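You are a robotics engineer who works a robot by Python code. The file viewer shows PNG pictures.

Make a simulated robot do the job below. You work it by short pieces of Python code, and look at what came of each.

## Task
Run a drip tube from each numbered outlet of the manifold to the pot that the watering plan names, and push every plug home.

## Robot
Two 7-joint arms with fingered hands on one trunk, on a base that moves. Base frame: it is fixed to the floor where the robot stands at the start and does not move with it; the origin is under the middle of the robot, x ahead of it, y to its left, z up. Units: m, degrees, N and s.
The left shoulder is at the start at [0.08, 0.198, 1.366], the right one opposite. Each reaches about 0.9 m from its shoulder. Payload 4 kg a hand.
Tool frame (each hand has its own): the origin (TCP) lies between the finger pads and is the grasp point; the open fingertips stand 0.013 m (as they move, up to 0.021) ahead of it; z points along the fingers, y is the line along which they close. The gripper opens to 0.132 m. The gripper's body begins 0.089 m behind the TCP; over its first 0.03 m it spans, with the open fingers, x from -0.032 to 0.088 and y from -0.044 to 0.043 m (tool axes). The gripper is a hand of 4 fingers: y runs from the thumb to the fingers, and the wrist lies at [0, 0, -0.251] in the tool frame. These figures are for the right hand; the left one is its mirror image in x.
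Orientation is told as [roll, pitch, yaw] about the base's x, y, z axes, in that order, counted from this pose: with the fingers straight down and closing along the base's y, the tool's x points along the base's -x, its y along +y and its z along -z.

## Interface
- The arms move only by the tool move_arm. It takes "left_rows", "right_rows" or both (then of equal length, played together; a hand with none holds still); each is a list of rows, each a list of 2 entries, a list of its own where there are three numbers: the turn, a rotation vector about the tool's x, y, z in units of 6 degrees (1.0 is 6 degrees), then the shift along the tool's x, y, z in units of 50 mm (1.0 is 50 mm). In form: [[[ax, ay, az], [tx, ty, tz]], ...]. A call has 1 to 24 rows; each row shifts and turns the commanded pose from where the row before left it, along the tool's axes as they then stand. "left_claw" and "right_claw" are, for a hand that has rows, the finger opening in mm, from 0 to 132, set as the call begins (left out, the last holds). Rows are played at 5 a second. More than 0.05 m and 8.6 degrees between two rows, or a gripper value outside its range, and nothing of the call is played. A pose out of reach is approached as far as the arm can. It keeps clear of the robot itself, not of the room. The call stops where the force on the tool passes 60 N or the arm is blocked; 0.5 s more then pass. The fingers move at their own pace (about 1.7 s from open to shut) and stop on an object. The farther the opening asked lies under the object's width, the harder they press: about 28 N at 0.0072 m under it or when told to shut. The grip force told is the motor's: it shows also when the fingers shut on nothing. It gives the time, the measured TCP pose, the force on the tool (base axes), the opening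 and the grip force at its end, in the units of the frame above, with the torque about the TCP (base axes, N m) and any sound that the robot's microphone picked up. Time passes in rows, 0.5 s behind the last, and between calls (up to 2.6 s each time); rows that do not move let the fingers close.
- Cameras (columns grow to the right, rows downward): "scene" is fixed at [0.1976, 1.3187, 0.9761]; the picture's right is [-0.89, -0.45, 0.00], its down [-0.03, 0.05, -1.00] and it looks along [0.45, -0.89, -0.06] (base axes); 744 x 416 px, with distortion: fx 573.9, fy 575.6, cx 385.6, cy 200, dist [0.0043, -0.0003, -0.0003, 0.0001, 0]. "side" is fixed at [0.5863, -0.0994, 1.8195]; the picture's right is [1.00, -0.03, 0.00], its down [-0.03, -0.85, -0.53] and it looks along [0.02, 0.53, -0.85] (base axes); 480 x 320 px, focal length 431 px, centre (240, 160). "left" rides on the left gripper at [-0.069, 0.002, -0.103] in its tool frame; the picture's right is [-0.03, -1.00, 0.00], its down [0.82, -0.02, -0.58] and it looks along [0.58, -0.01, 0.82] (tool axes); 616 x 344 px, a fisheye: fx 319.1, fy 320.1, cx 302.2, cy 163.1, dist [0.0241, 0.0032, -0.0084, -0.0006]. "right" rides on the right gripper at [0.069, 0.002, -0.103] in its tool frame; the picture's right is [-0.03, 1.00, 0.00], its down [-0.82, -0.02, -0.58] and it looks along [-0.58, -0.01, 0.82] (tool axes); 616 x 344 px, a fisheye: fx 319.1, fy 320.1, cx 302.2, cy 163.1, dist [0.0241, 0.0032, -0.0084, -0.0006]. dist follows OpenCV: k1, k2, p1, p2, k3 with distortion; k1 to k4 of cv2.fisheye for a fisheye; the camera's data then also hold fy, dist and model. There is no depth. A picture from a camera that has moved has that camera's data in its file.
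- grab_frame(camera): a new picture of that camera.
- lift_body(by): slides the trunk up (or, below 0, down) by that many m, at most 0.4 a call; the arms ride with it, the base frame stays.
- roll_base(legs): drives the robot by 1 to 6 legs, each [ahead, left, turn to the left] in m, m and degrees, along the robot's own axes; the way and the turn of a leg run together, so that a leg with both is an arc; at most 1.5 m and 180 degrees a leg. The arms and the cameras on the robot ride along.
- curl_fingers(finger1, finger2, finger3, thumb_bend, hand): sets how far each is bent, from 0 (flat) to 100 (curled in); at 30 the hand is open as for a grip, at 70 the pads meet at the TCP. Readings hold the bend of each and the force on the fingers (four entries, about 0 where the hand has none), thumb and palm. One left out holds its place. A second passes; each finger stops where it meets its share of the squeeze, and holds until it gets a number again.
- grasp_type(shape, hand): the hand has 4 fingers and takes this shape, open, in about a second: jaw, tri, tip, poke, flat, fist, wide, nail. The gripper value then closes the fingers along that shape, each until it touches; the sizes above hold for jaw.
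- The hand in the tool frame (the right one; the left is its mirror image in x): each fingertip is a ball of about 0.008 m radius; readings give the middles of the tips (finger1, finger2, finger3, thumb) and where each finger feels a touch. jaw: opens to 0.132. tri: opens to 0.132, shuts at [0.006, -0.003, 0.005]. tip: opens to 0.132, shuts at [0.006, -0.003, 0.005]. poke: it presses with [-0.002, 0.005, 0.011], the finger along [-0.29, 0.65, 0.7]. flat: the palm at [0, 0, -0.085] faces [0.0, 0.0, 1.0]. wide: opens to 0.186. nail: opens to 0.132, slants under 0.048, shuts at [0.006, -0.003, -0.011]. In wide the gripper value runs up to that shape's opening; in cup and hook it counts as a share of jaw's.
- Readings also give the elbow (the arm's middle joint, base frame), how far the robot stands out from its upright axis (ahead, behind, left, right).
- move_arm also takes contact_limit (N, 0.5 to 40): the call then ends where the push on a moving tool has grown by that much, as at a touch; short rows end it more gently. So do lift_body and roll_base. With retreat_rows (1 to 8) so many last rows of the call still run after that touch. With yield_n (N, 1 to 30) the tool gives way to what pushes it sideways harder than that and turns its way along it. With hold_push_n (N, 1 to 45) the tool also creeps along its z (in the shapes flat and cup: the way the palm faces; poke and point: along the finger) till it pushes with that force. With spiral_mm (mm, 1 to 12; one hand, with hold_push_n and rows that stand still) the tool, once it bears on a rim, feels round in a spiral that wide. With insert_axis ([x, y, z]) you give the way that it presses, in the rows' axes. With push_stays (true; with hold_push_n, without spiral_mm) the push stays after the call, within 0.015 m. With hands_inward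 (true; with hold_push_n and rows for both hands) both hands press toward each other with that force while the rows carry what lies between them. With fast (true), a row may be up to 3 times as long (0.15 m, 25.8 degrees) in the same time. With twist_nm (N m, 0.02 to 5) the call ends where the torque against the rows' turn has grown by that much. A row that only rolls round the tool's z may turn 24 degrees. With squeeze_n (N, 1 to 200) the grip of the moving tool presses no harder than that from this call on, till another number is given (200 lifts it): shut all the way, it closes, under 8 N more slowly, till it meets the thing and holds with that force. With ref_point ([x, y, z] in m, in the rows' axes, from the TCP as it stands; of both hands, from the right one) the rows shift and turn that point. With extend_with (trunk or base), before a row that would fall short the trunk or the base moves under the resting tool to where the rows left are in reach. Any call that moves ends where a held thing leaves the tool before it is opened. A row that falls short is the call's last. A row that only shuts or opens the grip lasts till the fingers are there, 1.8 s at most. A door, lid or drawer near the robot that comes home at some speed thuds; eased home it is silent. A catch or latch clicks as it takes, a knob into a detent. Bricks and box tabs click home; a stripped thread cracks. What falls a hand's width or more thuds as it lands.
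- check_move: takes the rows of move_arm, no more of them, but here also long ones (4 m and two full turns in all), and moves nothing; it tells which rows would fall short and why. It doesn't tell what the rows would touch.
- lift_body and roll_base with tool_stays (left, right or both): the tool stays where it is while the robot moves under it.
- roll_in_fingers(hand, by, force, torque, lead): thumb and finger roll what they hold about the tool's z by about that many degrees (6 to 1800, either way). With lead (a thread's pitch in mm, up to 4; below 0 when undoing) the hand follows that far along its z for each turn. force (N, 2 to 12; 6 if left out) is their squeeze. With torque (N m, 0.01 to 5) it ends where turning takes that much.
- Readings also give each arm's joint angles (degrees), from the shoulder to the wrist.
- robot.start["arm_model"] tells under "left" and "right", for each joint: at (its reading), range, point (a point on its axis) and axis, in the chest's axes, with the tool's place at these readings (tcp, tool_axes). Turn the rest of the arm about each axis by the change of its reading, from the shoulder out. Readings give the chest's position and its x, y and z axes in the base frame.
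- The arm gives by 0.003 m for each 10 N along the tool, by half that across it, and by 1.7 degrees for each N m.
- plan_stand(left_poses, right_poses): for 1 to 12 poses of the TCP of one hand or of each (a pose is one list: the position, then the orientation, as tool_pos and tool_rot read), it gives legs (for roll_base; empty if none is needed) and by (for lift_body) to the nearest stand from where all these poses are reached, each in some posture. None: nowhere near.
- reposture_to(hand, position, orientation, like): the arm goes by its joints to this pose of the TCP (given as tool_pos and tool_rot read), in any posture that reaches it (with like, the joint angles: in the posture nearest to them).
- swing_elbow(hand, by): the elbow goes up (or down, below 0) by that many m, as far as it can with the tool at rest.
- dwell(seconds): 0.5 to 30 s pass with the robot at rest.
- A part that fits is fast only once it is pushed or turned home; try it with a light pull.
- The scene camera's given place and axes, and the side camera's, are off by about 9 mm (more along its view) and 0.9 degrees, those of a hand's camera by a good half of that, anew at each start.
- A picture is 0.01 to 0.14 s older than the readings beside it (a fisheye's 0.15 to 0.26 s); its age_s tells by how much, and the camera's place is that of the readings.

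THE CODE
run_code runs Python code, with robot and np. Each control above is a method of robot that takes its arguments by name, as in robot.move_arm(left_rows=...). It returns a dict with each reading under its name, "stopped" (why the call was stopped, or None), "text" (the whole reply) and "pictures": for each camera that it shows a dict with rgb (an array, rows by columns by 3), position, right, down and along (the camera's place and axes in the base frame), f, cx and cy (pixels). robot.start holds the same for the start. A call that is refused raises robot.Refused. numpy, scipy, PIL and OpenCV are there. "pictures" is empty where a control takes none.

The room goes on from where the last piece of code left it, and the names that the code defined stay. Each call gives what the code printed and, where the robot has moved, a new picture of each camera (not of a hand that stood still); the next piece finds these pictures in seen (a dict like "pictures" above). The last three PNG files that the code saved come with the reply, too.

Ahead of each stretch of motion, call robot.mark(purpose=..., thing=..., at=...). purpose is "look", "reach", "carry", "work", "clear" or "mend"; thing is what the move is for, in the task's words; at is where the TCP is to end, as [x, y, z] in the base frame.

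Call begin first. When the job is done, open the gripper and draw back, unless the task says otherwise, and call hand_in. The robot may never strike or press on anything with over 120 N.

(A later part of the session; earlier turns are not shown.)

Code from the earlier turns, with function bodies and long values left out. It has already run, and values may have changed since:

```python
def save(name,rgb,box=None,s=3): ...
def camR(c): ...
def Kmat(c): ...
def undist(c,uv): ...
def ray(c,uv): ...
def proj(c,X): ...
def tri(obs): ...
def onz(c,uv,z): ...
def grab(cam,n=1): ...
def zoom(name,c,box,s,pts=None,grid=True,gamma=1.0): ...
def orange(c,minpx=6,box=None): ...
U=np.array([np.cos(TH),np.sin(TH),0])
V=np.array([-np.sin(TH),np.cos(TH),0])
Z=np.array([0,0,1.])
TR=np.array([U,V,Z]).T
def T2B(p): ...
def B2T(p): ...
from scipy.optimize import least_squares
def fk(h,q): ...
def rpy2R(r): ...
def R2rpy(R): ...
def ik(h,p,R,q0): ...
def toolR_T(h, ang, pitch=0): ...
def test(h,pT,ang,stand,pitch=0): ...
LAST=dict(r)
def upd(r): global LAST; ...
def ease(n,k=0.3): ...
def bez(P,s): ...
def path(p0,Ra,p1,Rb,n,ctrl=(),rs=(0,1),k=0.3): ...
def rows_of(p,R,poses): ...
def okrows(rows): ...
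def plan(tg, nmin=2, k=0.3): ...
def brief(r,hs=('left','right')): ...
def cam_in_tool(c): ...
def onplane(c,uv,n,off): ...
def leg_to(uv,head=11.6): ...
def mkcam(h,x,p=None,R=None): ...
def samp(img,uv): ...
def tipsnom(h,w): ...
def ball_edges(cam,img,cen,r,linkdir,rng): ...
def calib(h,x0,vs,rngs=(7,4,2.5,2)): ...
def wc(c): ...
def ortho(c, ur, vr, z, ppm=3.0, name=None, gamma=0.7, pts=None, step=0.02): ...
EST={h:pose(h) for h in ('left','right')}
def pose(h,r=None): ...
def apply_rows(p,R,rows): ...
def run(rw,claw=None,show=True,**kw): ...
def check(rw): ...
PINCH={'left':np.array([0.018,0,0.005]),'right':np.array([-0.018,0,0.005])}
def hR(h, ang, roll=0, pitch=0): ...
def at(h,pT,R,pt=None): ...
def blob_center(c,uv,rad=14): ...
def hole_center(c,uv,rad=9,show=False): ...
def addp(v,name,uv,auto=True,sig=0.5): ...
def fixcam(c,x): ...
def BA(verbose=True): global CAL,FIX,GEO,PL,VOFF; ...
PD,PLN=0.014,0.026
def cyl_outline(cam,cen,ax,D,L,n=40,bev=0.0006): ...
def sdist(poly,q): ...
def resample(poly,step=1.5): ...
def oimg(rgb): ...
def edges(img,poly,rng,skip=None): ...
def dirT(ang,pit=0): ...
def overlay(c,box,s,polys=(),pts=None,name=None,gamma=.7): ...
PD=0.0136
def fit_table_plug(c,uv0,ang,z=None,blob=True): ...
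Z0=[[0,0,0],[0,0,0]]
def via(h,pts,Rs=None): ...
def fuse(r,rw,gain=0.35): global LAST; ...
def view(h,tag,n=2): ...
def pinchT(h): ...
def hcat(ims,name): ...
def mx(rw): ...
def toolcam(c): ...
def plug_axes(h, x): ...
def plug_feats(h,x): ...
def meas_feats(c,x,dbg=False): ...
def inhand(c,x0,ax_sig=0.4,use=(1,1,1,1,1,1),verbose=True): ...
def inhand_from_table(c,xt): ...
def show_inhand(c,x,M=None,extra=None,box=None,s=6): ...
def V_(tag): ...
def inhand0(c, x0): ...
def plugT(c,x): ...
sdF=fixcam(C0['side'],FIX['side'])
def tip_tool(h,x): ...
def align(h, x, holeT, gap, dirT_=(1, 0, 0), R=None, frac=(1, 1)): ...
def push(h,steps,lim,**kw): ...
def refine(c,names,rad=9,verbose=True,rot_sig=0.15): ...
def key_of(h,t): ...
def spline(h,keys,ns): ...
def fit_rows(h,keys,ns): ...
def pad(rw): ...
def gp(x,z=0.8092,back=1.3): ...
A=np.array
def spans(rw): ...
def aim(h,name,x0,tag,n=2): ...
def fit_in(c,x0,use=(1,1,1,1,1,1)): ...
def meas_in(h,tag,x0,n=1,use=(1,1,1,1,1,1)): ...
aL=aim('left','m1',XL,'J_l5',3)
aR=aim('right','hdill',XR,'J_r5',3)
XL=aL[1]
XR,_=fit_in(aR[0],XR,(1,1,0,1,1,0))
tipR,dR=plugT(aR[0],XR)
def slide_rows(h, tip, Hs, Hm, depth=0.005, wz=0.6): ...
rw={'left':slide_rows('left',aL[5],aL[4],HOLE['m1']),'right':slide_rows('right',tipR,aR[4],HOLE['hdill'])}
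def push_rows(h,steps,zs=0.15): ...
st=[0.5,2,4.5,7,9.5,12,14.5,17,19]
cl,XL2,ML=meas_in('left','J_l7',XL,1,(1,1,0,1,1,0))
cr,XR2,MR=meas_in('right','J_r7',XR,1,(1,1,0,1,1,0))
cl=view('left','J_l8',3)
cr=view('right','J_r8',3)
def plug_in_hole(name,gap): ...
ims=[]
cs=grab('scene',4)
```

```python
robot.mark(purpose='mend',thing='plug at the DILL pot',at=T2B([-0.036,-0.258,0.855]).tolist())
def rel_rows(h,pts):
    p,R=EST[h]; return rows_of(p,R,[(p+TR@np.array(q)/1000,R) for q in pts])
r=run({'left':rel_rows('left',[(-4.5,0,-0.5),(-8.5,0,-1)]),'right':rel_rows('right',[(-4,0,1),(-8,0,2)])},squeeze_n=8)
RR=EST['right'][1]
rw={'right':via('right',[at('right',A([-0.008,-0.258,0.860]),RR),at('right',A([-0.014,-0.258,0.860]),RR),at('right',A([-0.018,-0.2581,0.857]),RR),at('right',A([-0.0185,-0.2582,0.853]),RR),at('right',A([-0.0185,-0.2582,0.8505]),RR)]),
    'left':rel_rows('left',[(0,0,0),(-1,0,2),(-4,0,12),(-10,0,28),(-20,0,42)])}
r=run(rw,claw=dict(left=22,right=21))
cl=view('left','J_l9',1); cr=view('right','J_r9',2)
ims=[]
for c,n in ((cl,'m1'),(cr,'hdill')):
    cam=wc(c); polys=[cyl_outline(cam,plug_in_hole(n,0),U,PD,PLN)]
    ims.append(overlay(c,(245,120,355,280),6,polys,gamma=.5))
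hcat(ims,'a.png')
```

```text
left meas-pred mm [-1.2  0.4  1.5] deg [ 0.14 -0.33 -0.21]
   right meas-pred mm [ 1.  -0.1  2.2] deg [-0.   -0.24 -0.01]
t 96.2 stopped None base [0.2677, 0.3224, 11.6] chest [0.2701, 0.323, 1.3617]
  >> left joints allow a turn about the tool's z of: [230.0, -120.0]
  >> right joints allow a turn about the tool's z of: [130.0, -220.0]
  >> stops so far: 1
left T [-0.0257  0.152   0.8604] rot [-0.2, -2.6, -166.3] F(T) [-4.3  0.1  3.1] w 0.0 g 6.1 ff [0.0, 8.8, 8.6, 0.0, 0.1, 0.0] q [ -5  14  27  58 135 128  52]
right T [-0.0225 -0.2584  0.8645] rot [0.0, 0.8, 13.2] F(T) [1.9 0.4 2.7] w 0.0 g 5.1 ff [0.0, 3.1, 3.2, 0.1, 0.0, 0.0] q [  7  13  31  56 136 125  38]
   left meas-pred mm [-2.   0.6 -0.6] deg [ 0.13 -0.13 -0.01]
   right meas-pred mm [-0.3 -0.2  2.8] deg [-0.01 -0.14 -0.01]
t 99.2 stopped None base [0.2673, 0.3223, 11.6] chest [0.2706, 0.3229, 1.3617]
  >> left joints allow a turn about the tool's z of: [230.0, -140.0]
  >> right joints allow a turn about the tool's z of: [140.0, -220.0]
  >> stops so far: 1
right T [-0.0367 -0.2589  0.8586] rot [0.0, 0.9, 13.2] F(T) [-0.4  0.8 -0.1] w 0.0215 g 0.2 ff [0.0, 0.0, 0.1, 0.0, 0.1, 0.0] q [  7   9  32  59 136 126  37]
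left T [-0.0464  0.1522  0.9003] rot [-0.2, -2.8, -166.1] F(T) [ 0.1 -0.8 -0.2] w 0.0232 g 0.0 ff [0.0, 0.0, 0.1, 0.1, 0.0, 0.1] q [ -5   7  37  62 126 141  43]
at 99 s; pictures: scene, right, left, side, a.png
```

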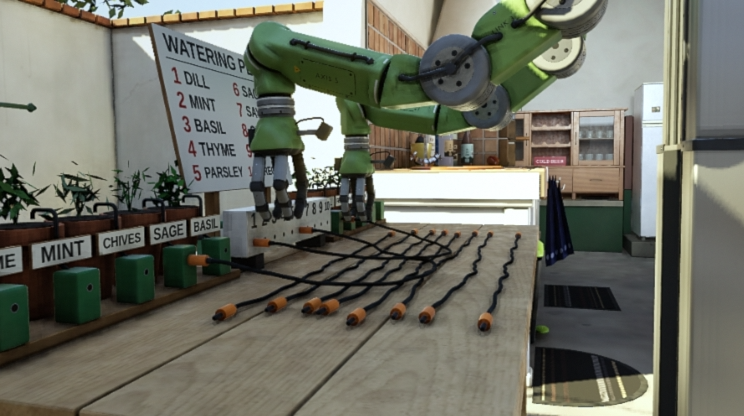

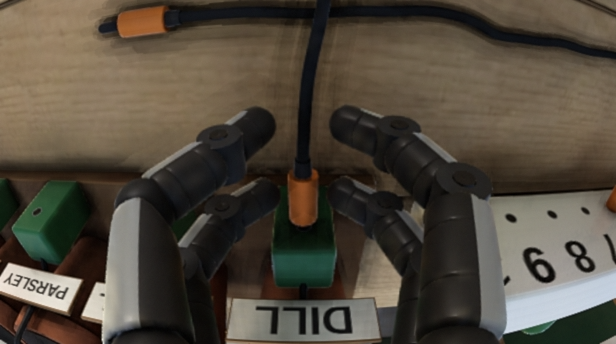

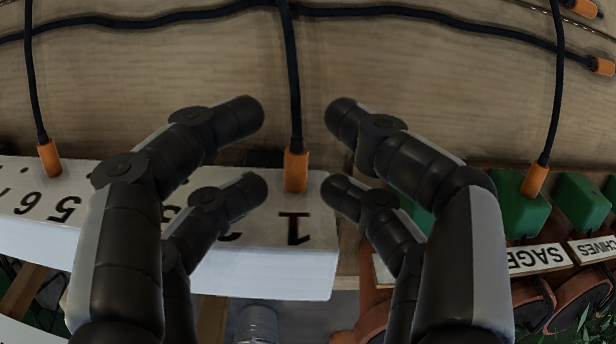

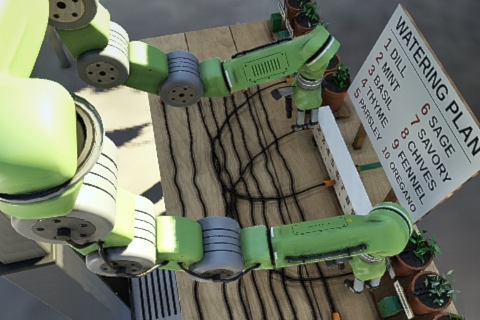

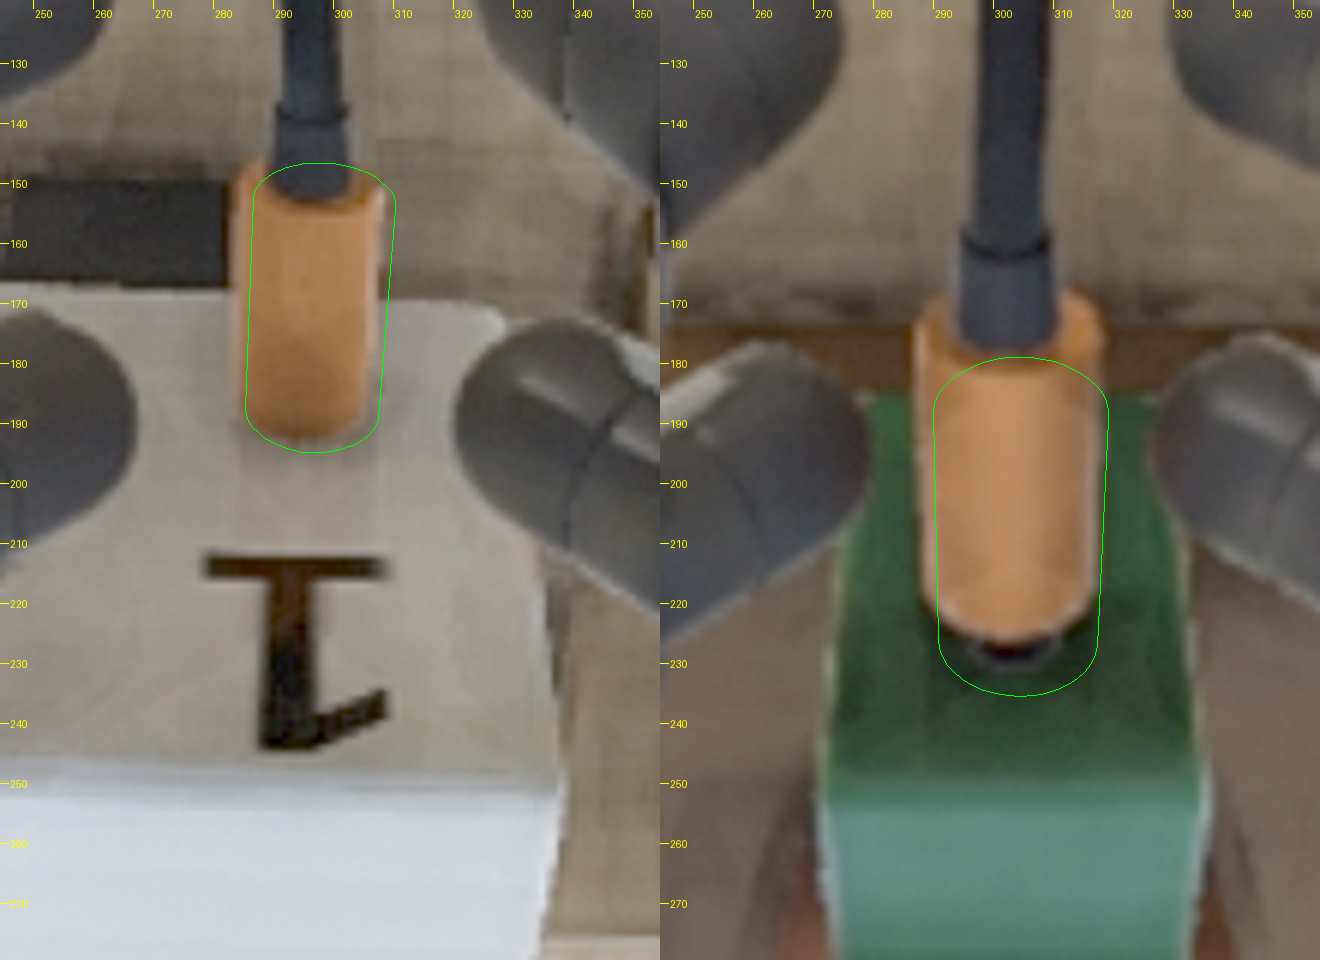

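```python
print(pinchT('right'),B2T(LAST['right_tool_pos']))
cam=wc(cr)
print('rim',proj(cam,T2B(HOLE['hdill']+[0,0,0.003])),'block top edge',proj(cam,T2B([0.0044,-0.2579,0.868])))
print('rim seen',B2T(onplane(cam,A([302.5,230.5]),U,T2B(HOLE['hdill'])@U)))
def fit_socket_plug(c,name,g0=0.003,dz=0):
    # plug with its pin through the hole: gap, dv, yaw, pitch
    cam=wc(c); img=oimg(c['rgb']); H=HOLE[name]+[0,0,dz]
    def cd(x): d=dirT(x[2],x[3]); return H+[0,x[1]/1000,0]-d*(x[0]/1000+0.013),d
    mod=lambda x:cyl_outline(cam,T2B(cd(x)[0]),TR@cd(x)[1],PD,PLN)
    x=A([g0*1000,0,0,0.])
    for rng in (6,4,2.5,1.5):
        a,b_=proj(cam,[T2B(cd(x)[0]),T2B(cd(x)[0]+cd(x)[1]*PLN/2)]); d=b_-a
        e=edges(img,mod(x),rng,skip=lambda q:(q-a)@d/(d@d)<-0.85)
        x=least_squares(lambda y:np.r_[sdist(mod(y),e),y[3]/3],x,loss='cauchy',f_scale=0.4).x
    return x,cd(x)[0],mod(x)
x,cen,o=fit_socket_plug(cr,'hdill',0.006); print(x,cen)
x2,cen2,o2=fit_socket_plug(cl,'m1',0.001); print(x2,cen2)
hcat([overlay(cl,(245,120,355,280),6,[o2],gamma=.5),overlay(cr,(245,120,355,280),6,[o],gamma=.5)],'a.png')
cs=grab('scene',4); zoom('b.png',cs,(180,190,390,280),7,gamma=.6)
```

```text
[-0.0186 -0.2583  0.8515] [-0.0367 -0.2589  0.8586]
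rim [304.2975 230.9263] block top edge [304.5969 253.9167]
rim seen [ 0.0044 -0.2588  0.8525]
[ 7.7594 -0.4977  1.2683 -2.054 ] [-0.0163 -0.2589  0.8505]
[ 1.6997 -1.0564  1.2314 -0.1595] [-0.01    0.1533  0.8498]
at 99 s; pictures: a.png, b.png
```

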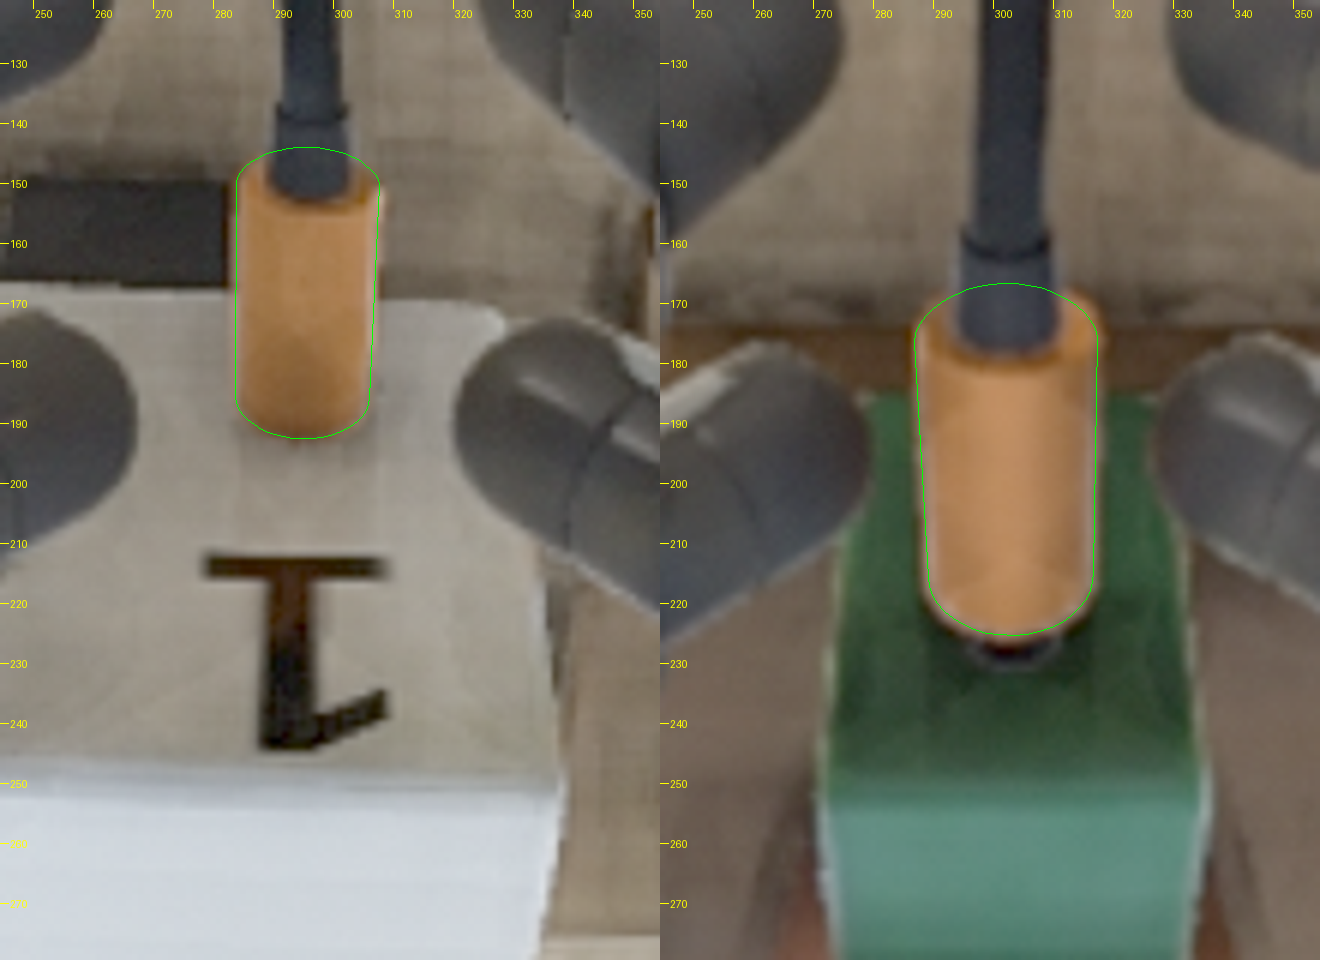

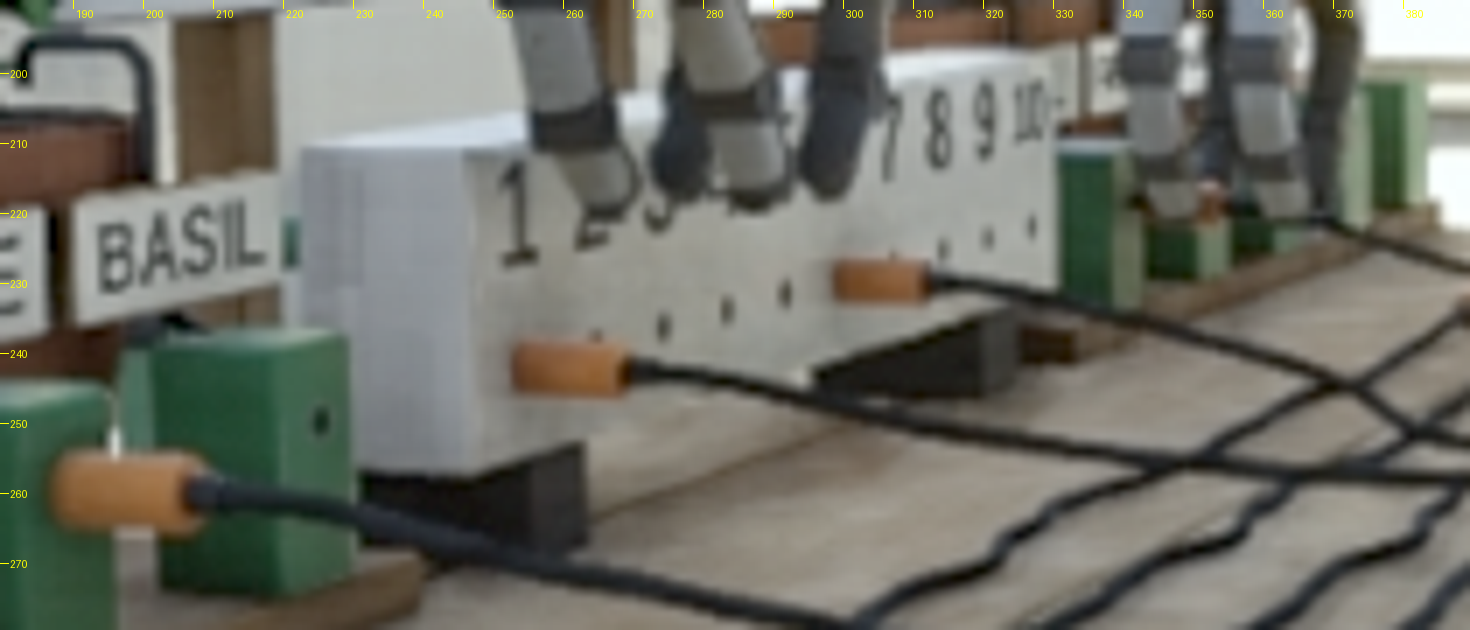

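```python
r=run({'right':rel_rows('right',[(0.3,-0.5,-2.2)])})
robot.mark(purpose='work',thing='plug into the DILL pot',at=T2B([-0.028,-0.258,0.855]).tolist())
r=run({'right':[Z0]*3+push_rows('right',[2,4.5,7,9.5,12,14,15.5],0.05)},claw=dict(right=0),contact_limit=22,squeeze_n=20)
cr=view('right','J_r10',1)
x,cen,o=fit_socket_plug(cr,'hdill',0.001); print(x,cen,pinchT('right'))
overlay(cr,(245,120,355,280),6,[o],gamma=.5,name='a.png')
```

```text
right meas-pred mm [-0.7  0.3  1.6] deg [ 0.09  0.01 -0.01]
t 99.7 stopped None base [0.2673, 0.3223, 11.6] chest [0.27, 0.3215, 1.3611]
  >> right joints allow a turn about the tool's z of: [140.0, -220.0]
  >> stops so far: 1
right T [-0.0369 -0.259   0.8562] rot [0.1, 1.0, 13.2] F(T) [ 0.3 -0.8 -0.3] w 0.0215 g 0.0 ff [0.0, 0.0, 0.0, 0.0, 0.1, 0.0] q [  7   9  32  59 136 125  37]
t 102.9 stopped stopped in row 9 (right hand): the force on the tool changed by as much as was asked; the commanded pose now lies on the row's line, as far along as the tool got base [0.2675, 0.3223, 11.6] chest [0.2683, 0.3225, 1.3618]
  >> right joints allow a turn about the tool's z of: [130.0, -220.0]
  >> stops so far: 1
  >> stopped in row 9 (right hand): the force on the tool changed by as much as was asked; the commanded pose now lies on the row's line, as far along as the tool got
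right T [-0.0336 -0.2585  0.8551] rot [0.3, 1.6, 12.8] F(T) [-7.8 -0.6  3.9] w 0.0 g 20.1 ff [0.0, 18.1, 19.5, 0.1, 0.0, 0.0] q [  7  11  31  57 136 125  38]
[ 4.866  -0.6079  0.8295 -0.0805] [-0.0134 -0.2588  0.8498] [-0.0157 -0.2581  0.8496]
at 103 s; pictures: scene, right, side, a.png
```

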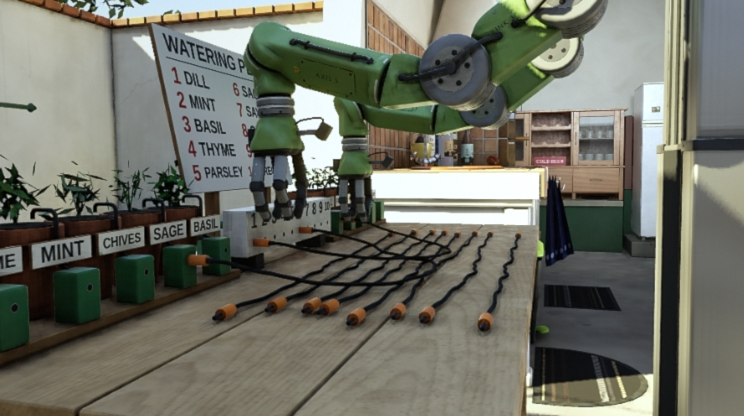

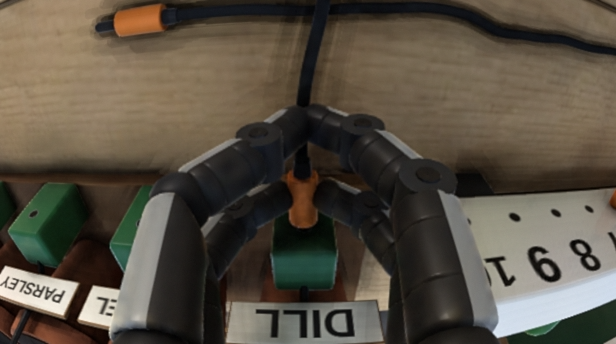

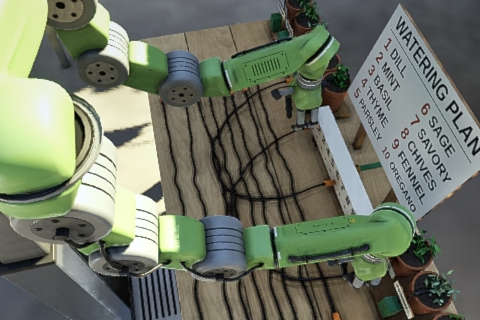

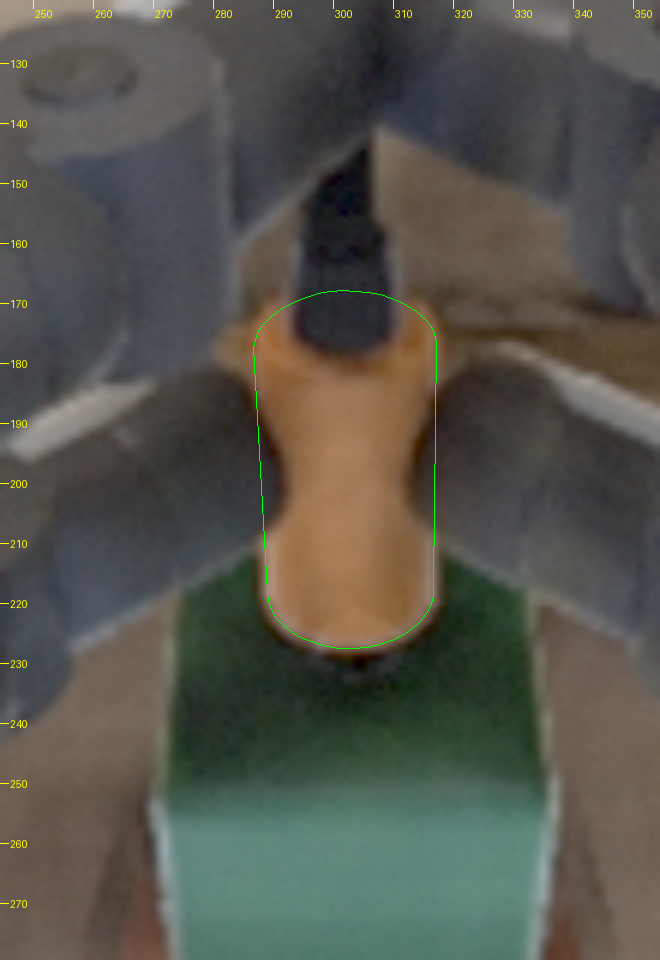

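```python
r=run({'right':rel_rows('right',[(0,0,1.2)]+[(a,0,1.2+0.15*a) for a in (2,4,6,8,10,11.5)])},contact_limit=20)
cr=view('right','J_r11',1)
x,cen,o=fit_socket_plug(cr,'hdill',0.001); print(x,cen,pinchT('right'))
overlay(cr,(245,120,355,280),6,[o],gamma=.5,name='a.png')
```

```text
right meas-pred mm [-5.4  0.4 -1.6] deg [-0.3   0.09  0.31]
t 104.6 stopped None base [0.2672, 0.3223, 11.6] chest [0.2669, 0.3212, 1.3609]
  >> right joints allow a turn about the tool's z of: [130.0, -220.0]
  >> heard: snap
  >> stops so far: 1
right T [-0.0275 -0.2581  0.8564] rot [0.0, 1.7, 13.1] F(T) [-15.5  -1.4   1. ] w 0.0 g 19.8 ff [0.0, 17.3, 20.0, 0.0, 0.1, 0.1] q [  6  13  30  56 136 125  38]
[-0.7191 -0.6128  0.1959 -0.0882] [-0.0078 -0.2586  0.8498] [-0.0096 -0.2577  0.8509]
at 105 s; pictures: scene, right, side, a.png
```

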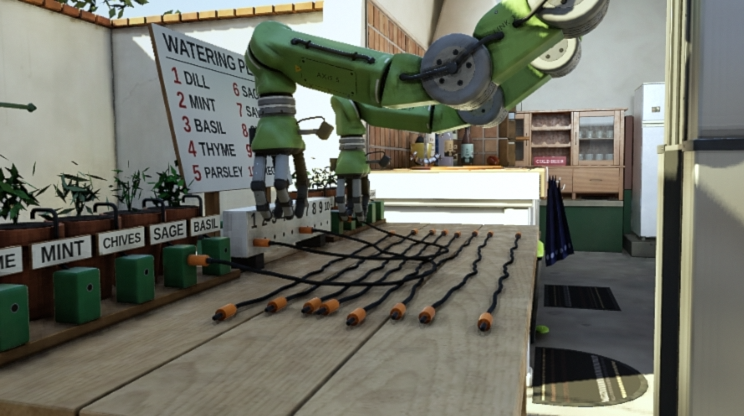

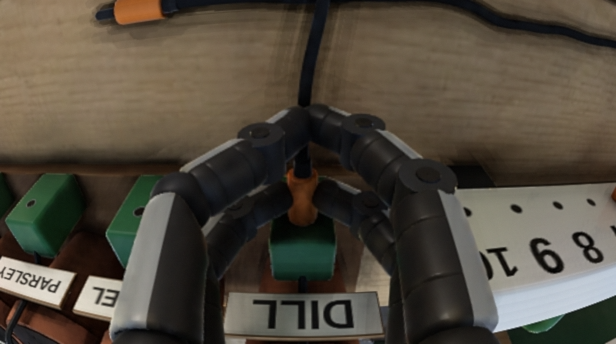

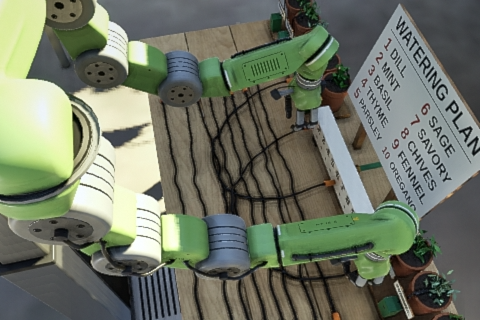

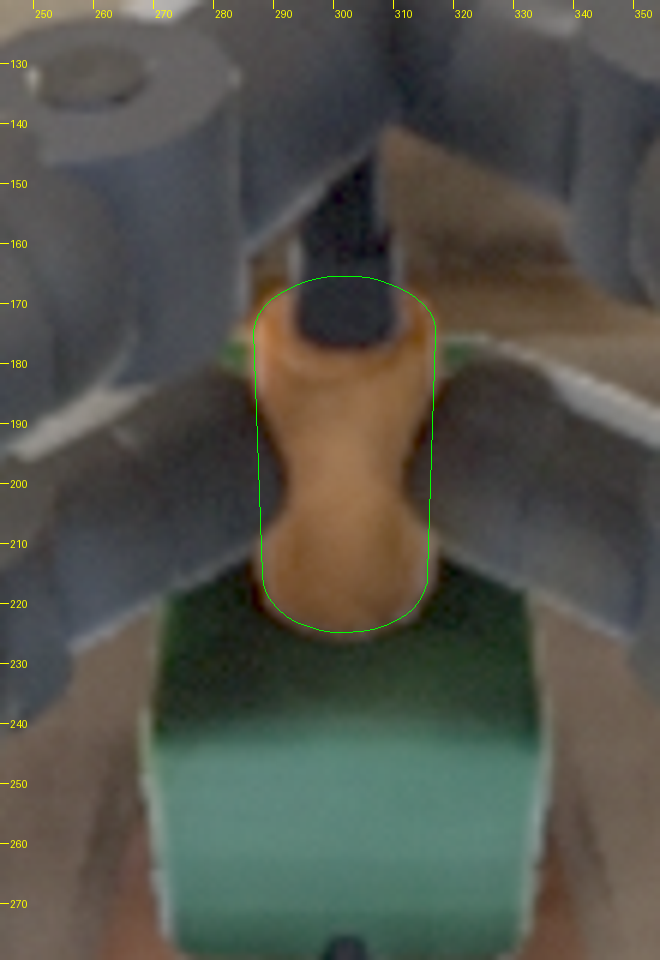

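```python
cd=grab('side',4); s=dict(sdF); s['rgb']=cd['rgb']
ortho(s,(-0.46,0.06),(-0.5,0.68),0.806,1.25,'a.png',step=0.05)
for h in ('left','right'):
    q=np.array(LAST[h+'_joint angles']); p,R,pts=fk(h,q); print(h,np.round(pts,3).tolist(),np.round(p,3))
def tst(h,pT,ang,stand,pitch=0,roll=0):
    R=TR.T@hR(h,ang,roll,pitch); p=np.array(pT)-R@PINCH[h]
    q0=np.array([0,20,20,60,130,130,(45+ang*(1 if h=='left' else -1))])
    q,e=ik(h,p-np.array(stand),R,q0); return np.round(q).astype(int).tolist(),round(e,1)
for st in ([-0.58,0,1.36],[-0.62,0.08,1.36],[-0.64,0.08,1.36],[-0.64,0.08,1.32],[-0.64,0.12,1.30]):
    print(st,tst('left',[-0.008,0.2435,0.853],0,st),tst('right',[-0.008,0.083,0.853],0,st),tst('right',[-0.095,-0.342,0.809],-90,st),tst('left',[-0.33,0.45,0.92],90,st,10))
```

```text
left [[0.077, 0.198, 0.1], [0.077, 0.198, 0.0], [0.1, 0.196, -0.166], [0.243, 0.183, -0.26], [0.347, 0.174, -0.266], [0.545, 0.157, -0.207], [0.542, 0.157, -0.277]] [ 0.534  0.157 -0.458]
right [[0.077, -0.198, 0.1], [0.077, -0.198, 0.0], [0.115, -0.202, -0.163], [0.255, -0.218, -0.262], [0.356, -0.229, -0.283], [0.56, -0.252, -0.252], [0.558, -0.253, -0.322]] [ 0.553 -0.253 -0.503]
[-0.58, 0, 1.36] ([6, 12, 30, 58, 137, 124, 41], np.float64(0.0)) ([-31, 37, 8, 47, 143, 112, 84], np.float64(0.0)) ([17, 9, 12, 78, 137, 124, 120], np.float64(0.0)) ([48, -33, 41, 109, 117, 143, 73], np.float64(0.0))
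[-0.62, 0.08, 1.36] ([-4, 26, 14, 57, 139, 120, 53], np.float64(0.0)) ([-21, 38, 8, 46, 143, 112, 75], np.float64(0.0)) ([25, 23, 9, 61, 142, 114, 117], np.float64(0.0)) ([27, -35, 40, 113, 110, 148, 88], np.float64(0.0))
[-0.64, 0.08, 1.36] ([-4, 32, 11, 52, 141, 116, 55], np.float64(0.0)) ([-21, 45, 4, 38, 147, 106, 77], np.float64(0.0)) ([24, 28, 8, 55, 144, 111, 120], np.float64(0.0)) ([25, -32, 40, 110, 108, 150, 88], np.float64(0.0))
[-0.64, 0.08, 1.32] ([-4, 29, 20, 51, 136, 125, 50], np.float64(0.0)) ([-21, 42, 8, 45, 141, 117, 71], np.float64(0.0)) ([24, 26, 12, 61, 138, 122, 114], np.float64(0.0)) ([25, -45, 65, 99, 108, 150, 88], np.float64(0.0))
[-0.64, 0.12, 1.3] ([-8, 27, 27, 47, 135, 127, 53], np.float64(0.0)) ([-17, 36, 16, 48, 136, 125, 63], np.float64(0.0)) ([28, 29, 13, 56, 138, 123, 110], np.float64(0.0)) ([17, -52, 72, 99, 102, 157, 91], np.float64(0.0))
at 105 s; pictures: a.png
```

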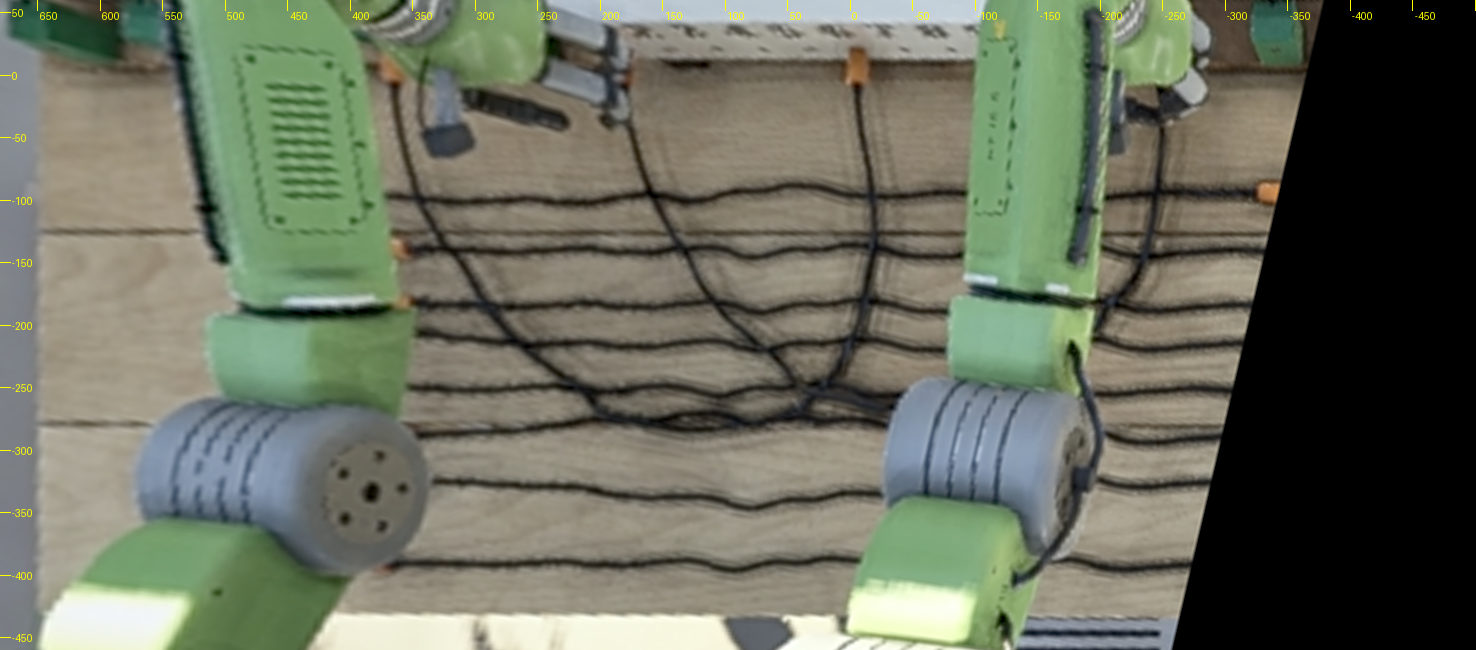

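```python
robot.mark(purpose='clear',thing='plug at the DILL pot',at=T2B([-0.05,-0.258,0.90]).tolist())
r=run({'right':rel_rows('right',[(-3.5,0,-0.5),(-6,0,-1)])},squeeze_n=8)
r=run({'right':rel_rows('right',[(0,0,0),(0,0,0),(-1,0,4),(-5,0,20),(-14,0,38),(-22,0,46)])},claw=dict(right=19))
robot.mark(purpose='reach',thing='drip tube plugs (tube for outlet 3 and BASIL)',at=T2B([-0.096,0.393,0.815]).tolist())
leg=leg_to((-0.622,0.08)); print(leg)
r=robot.roll_base(legs=[leg]); fuse(r,None); brief(r); print(B2T(A(r['chest position'])))
kL=[(A([-0.088,0.33,0.895]),48,0,0),(A([-0.096,0.408,0.855]),90,0,-2.5)]
kR=[(A([-0.088,-0.27,0.895]),-48,0,0),(A([-0.095,-0.339,0.855]),-90,0,-2.5)]
rw=pad({'left':fit_rows('left',kL,[7,7]),'right':fit_rows('right',kR,[7,7])}); print(mx(rw))
if check(rw):
    r=run(rw,claw=dict(left=19))
    cl=view('left','H_l0'); cr=view('right','H_r0')
    xL,oL,_=fit_table_plug(cl,(-0.096,0.412),90); xR,oR,_=fit_table_plug(cr,(-0.095,-0.342),-90); print(xL,xR)
    hcat([overlay(cl,(200,20,410,260),3.5,[oL]),overlay(cr,(200,20,410,260),3.5,[oR])],'a.png')
```

```text
right meas-pred mm [-1.5 -0.1  0.5] deg [-0.39 -0.31  0.31]
t 105.5 stopped None base [0.2675, 0.3224, 11.6] chest [0.2695, 0.3225, 1.362]
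  >> right joints allow a turn about the tool's z of: [130.0, -220.0]
  >> stops so far: 1
right T [-0.0296 -0.2586  0.8575] rot [-0.1, 1.3, 13.1] F(T) [-7.  -0.2  0.6] w 0.0 g 8.8 ff [0.1, 8.0, 10.1, 0.1, 0.0, 0.0] q [  6  12  30  57 136 125  38]
   right meas-pred mm [-1.2 -0.1  1. ] deg [-0.18 -0.9   0.4 ]
t 108.6 stopped None base [0.2673, 0.3223, 11.6] chest [0.2699, 0.3225, 1.3614]
  >> right joints allow a turn about the tool's z of: [150.0, -210.0]
  >> stops so far: 1
right T [-0.0513 -0.2587  0.904 ] rot [0.1, 0.7, 13.2] F(T) [0.8 0.3 0.2] w 0.0194 g 0.0 ff [0.0, 0.0, 0.1, 0.1, 0.0, 0.0] q [  7   3  42  62 128 138  29]
[-0.04322356321701374, 0.08338808754514906, 0.19793052664204933]
t 110.4 stopped None base [0.206, 0.3976, 11.5] chest [0.2094, 0.3964, 1.3615]
  >> stops so far: 1
left T [-0.0897  0.2385  0.903 ] rot [-0.1, -2.6, -166.1] F(T) [ 0.5  0.6 -0.1] w 0.0232 g 0.1 ff [0.0, 0.0, 0.0, 0.1, 0.0, 0.0] q [ -5   7  37  62 126 141  43]
right T [-0.0934 -0.1718  0.9051] rot [-0.1, 0.8, 13.4] F(T) [ 0.5 -0.   0.5] w 0.0194 g 0.1 ff [0.1, 0.1, 0.0, 0.1, 0.1, 0.0] q [  7   4  42  62 127 138  29]
[-0.6233  0.0811  1.3615]
{'left': (np.float64(7.8), 15, 15), 'right': (np.float64(7.4), 14, 15)}
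every row is in reach
   left meas-pred mm [ 0.4 -1.7 -1.4] deg [ 0.3 -0.  -0.1]
   right meas-pred mm [-0.2 -2.4 -0.8] deg [0.1  0.3  0.11]
t 114.4 stopped None base [0.2063, 0.3972, 11.5] chest [0.2118, 0.3947, 1.361]
  >> left joints allow a turn about the tool's z of: [300.0, -50.0]
  >> right joints allow a turn about the tool's z of: [60.0, -290.0]
  >> stops so far: 1
left T [-0.0956  0.3886  0.8594] rot [0.0, -2.2, -78.5] F(T) [-0.3  0.3 -0.5] w 0.0184 g 0.1 ff [0.0, 0.0, 0.0, 0.0, 0.0, 0.1] q [ 15  13  19  72 134 131 117]
right T [-0.0952 -0.3237  0.86  ] rot [-0.3, 2.6, -78.3] F(T) [ 0.5 -0.  -0.2] w 0.0194 g 0.0 ff [0.0, 0.0, 0.0, 0.0, 0.0, 0.1] q [ 26  21  18  62 138 126 110]
[-98.4664 415.0877  94.2225] [ -93.6017 -340.3909  -89.8103]
at 114 s; pictures: scene, right, left, side, a.png
```

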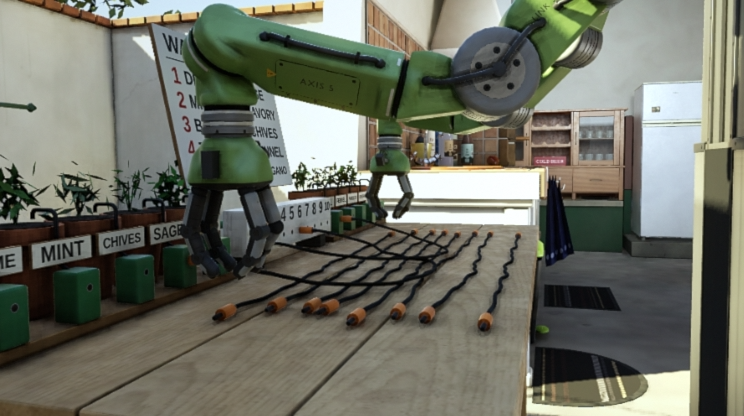

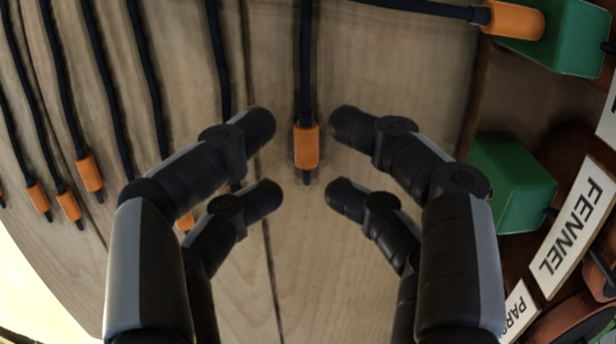

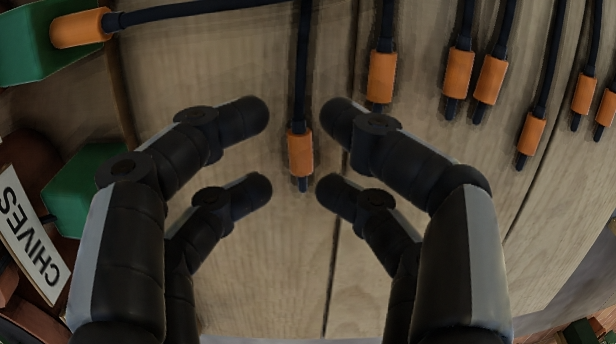

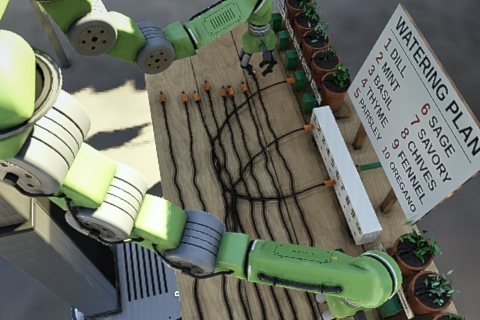

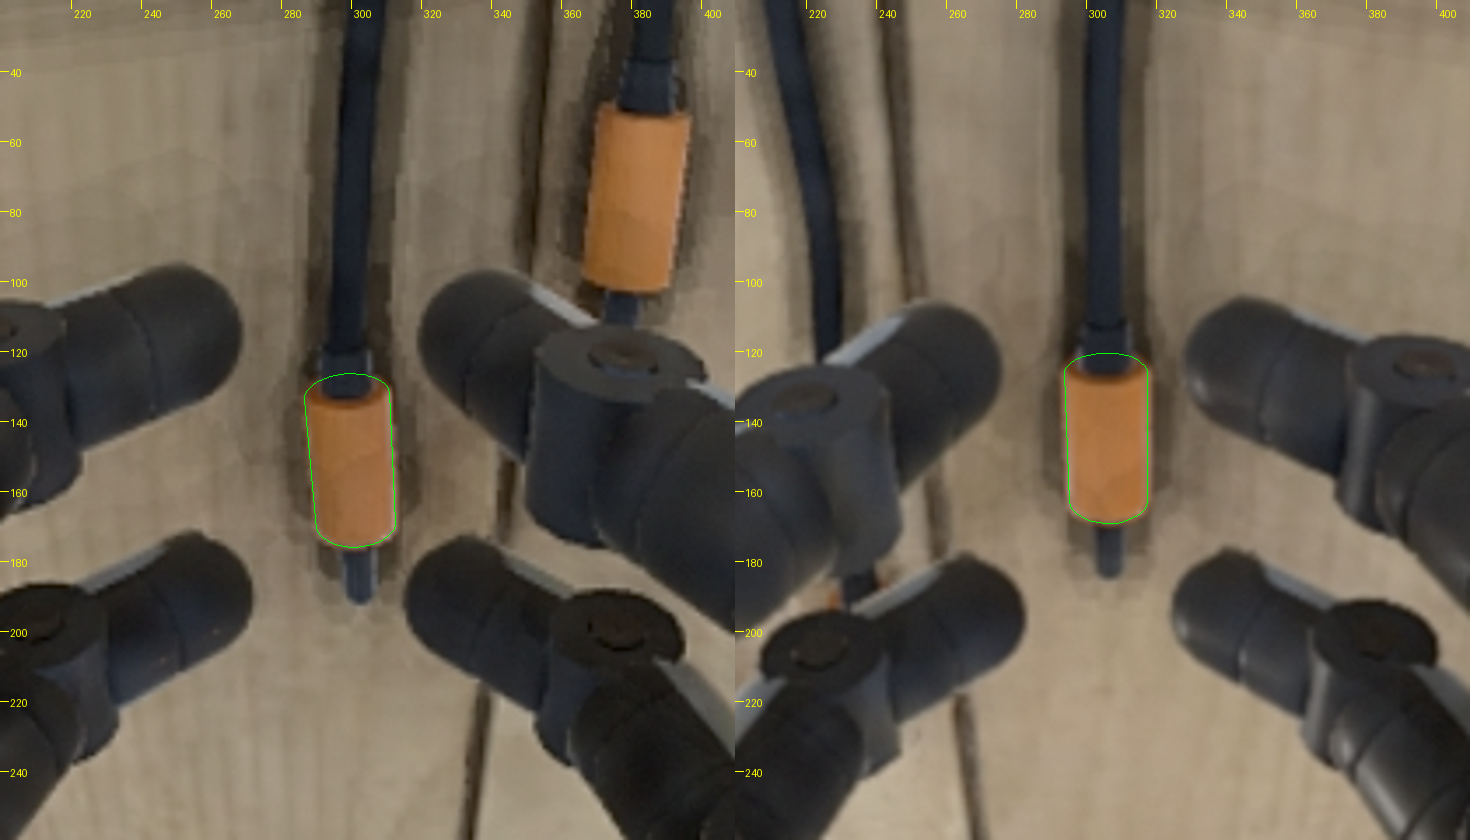

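```python
def pick(xL,xR,z=0.8083,pit=-2.5,n=6,tag='x'):
    global XL,XR
    rw={}
    for h,x in (('left',xL),('right',xR)):
        if x is None: continue
        z0=pinchT(h)[2]
        rw[h]=fit_rows(h,[(gp(x,min(z0-0.008,0.828)),x[2],0,pit),(gp(x,z),x[2],0,pit)],[n//2,n-n//2])
    r=run(pad(rw),contact_limit=9)
    print({h:pinchT(h) for h in rw})
    if r['stopped']: return r
    return shut(xL,xR,tag)
def shut(xL,xR,tag):
    global XL,XR
    hs=[h for h,x in (('left',xL),('right',xR)) if x is not None]
    r=run({h:[Z0]*4 for h in hs},claw={h:0 for h in hs},squeeze_n=8)
    ims=[]
    for h,x in (('left',xL),('right',xR)):
        if x is None: continue
        c=view(h,tag+'_'+h[0]+'g',1); X=inhand_from_table(c,x); print(h,pinchT(h),'from table',np.round(X,1),r[h+'_fingertips'])
        X[1]=np.clip(X[1],-1,1); X,M=fit_in(c,X); ims.append(show_inhand(c,X,M))
        if h=='left': XL=X
        else: XR=X
    hcat(ims,'a.png'); return r
r=pick(xL,xR,tag='H')
```

```text
left meas-pred mm [ 0.2 -2.2  0.4] deg [ 0.11 -0.19 -0.21]
   right meas-pred mm [ 0.7 -1.8  1. ] deg [-0.2  -0.1  -0.09]
t 116.8 stopped None base [0.2063, 0.3972, 11.5] chest [0.211, 0.3945, 1.3616]
  >> left joints allow a turn about the tool's z of: [300.0, -40.0]
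  >> right joints allow a turn about the tool's z of: [50.0, -290.0]
  >> stops so far: 1
left T [-0.0969  0.3938  0.8145] rot [0.2, -2.4, -74.4] F(T) [ 0.4 -2.   3.7] w 0.0186 g 0.0 ff [0.1, 1.6, 1.7, 0.0, 0.1, 0.0] q [ 16  16  12  68 142 119 128]
right T [-0.093  -0.3231  0.8151] rot [0.1, 2.3, -78.3] F(T) [-0.   0.3  4.3] w 0.0195 g 0.0 ff [0.0, 1.4, 2.9, 0.0, 0.1, 0.1] q [ 26  24  11  58 144 114 117]
{'left': array([-0.0981,  0.4116,  0.8088]), 'right': array([-0.0929, -0.3409,  0.8094])}
   left meas-pred mm [ 1.  -1.4  0.6] deg [ 0.01 -0.1  -0.22]
   right meas-pred mm [ 1.1 -1.6  1.1] deg [ 0.   -0.1  -0.09]
t 118.5 stopped None base [0.2064, 0.3972, 11.5] chest [0.2114, 0.3948, 1.3615]
  >> left joints allow a turn about the tool's z of: [300.0, -40.0]
  >> right joints allow a turn about the tool's z of: [50.0, -290.0]
  >> stops so far: 1
left T [-0.0961  0.3947  0.8147] rot [0.1, -2.5, -74.4] F(T) [-0.  -0.2  3. ] w 0.0 g 7.9 ff [0.7, 7.1, 6.9, 0.1, 1.0, 0.0] q [ 16  16  12  68 142 119 128]
right T [-0.0925 -0.3229  0.8152] rot [0.1, 2.5, -78.3] F(T) [ 0.1 -0.5  3. ] w 0.0002 g 8.1 ff [0.4, 8.1, 8.4, 0.0, 0.0, 0.1] q [ 26  24  11  58 145 114 117]
left [-0.0973  0.4124  0.8089] from table [2.8 0.9 1.8 0.2 2.5] [[-0.0182, 0.0088, 0.0059], [0.018, 0.012, 0.005], [0.0174, -0.0132, 0.0054], [-0.0175, -0.0073, 0.0065]]
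left inhand [2.86 0.14 3.97 1.64 6.37] res [-0.05  0.14 -0.09  0.07 -0.21  0.12]
right [-0.0925 -0.3407  0.8094] from table [-0.2 -1.1  2.4  0.1  2.5] [[0.018, 0.0071, 0.0066], [-0.0176, 0.0117, 0.0048], [-0.0181, -0.0135, 0.0052], [0.0188, -0.0075, 0.0063]]
right inhand [-0.14 -0.95  1.32 -0.75  4.16] res [-0.06  0.14 -0.08 -0.02  0.04 -0.02]
at 119 s; pictures: scene, right, left, side, a.png
```

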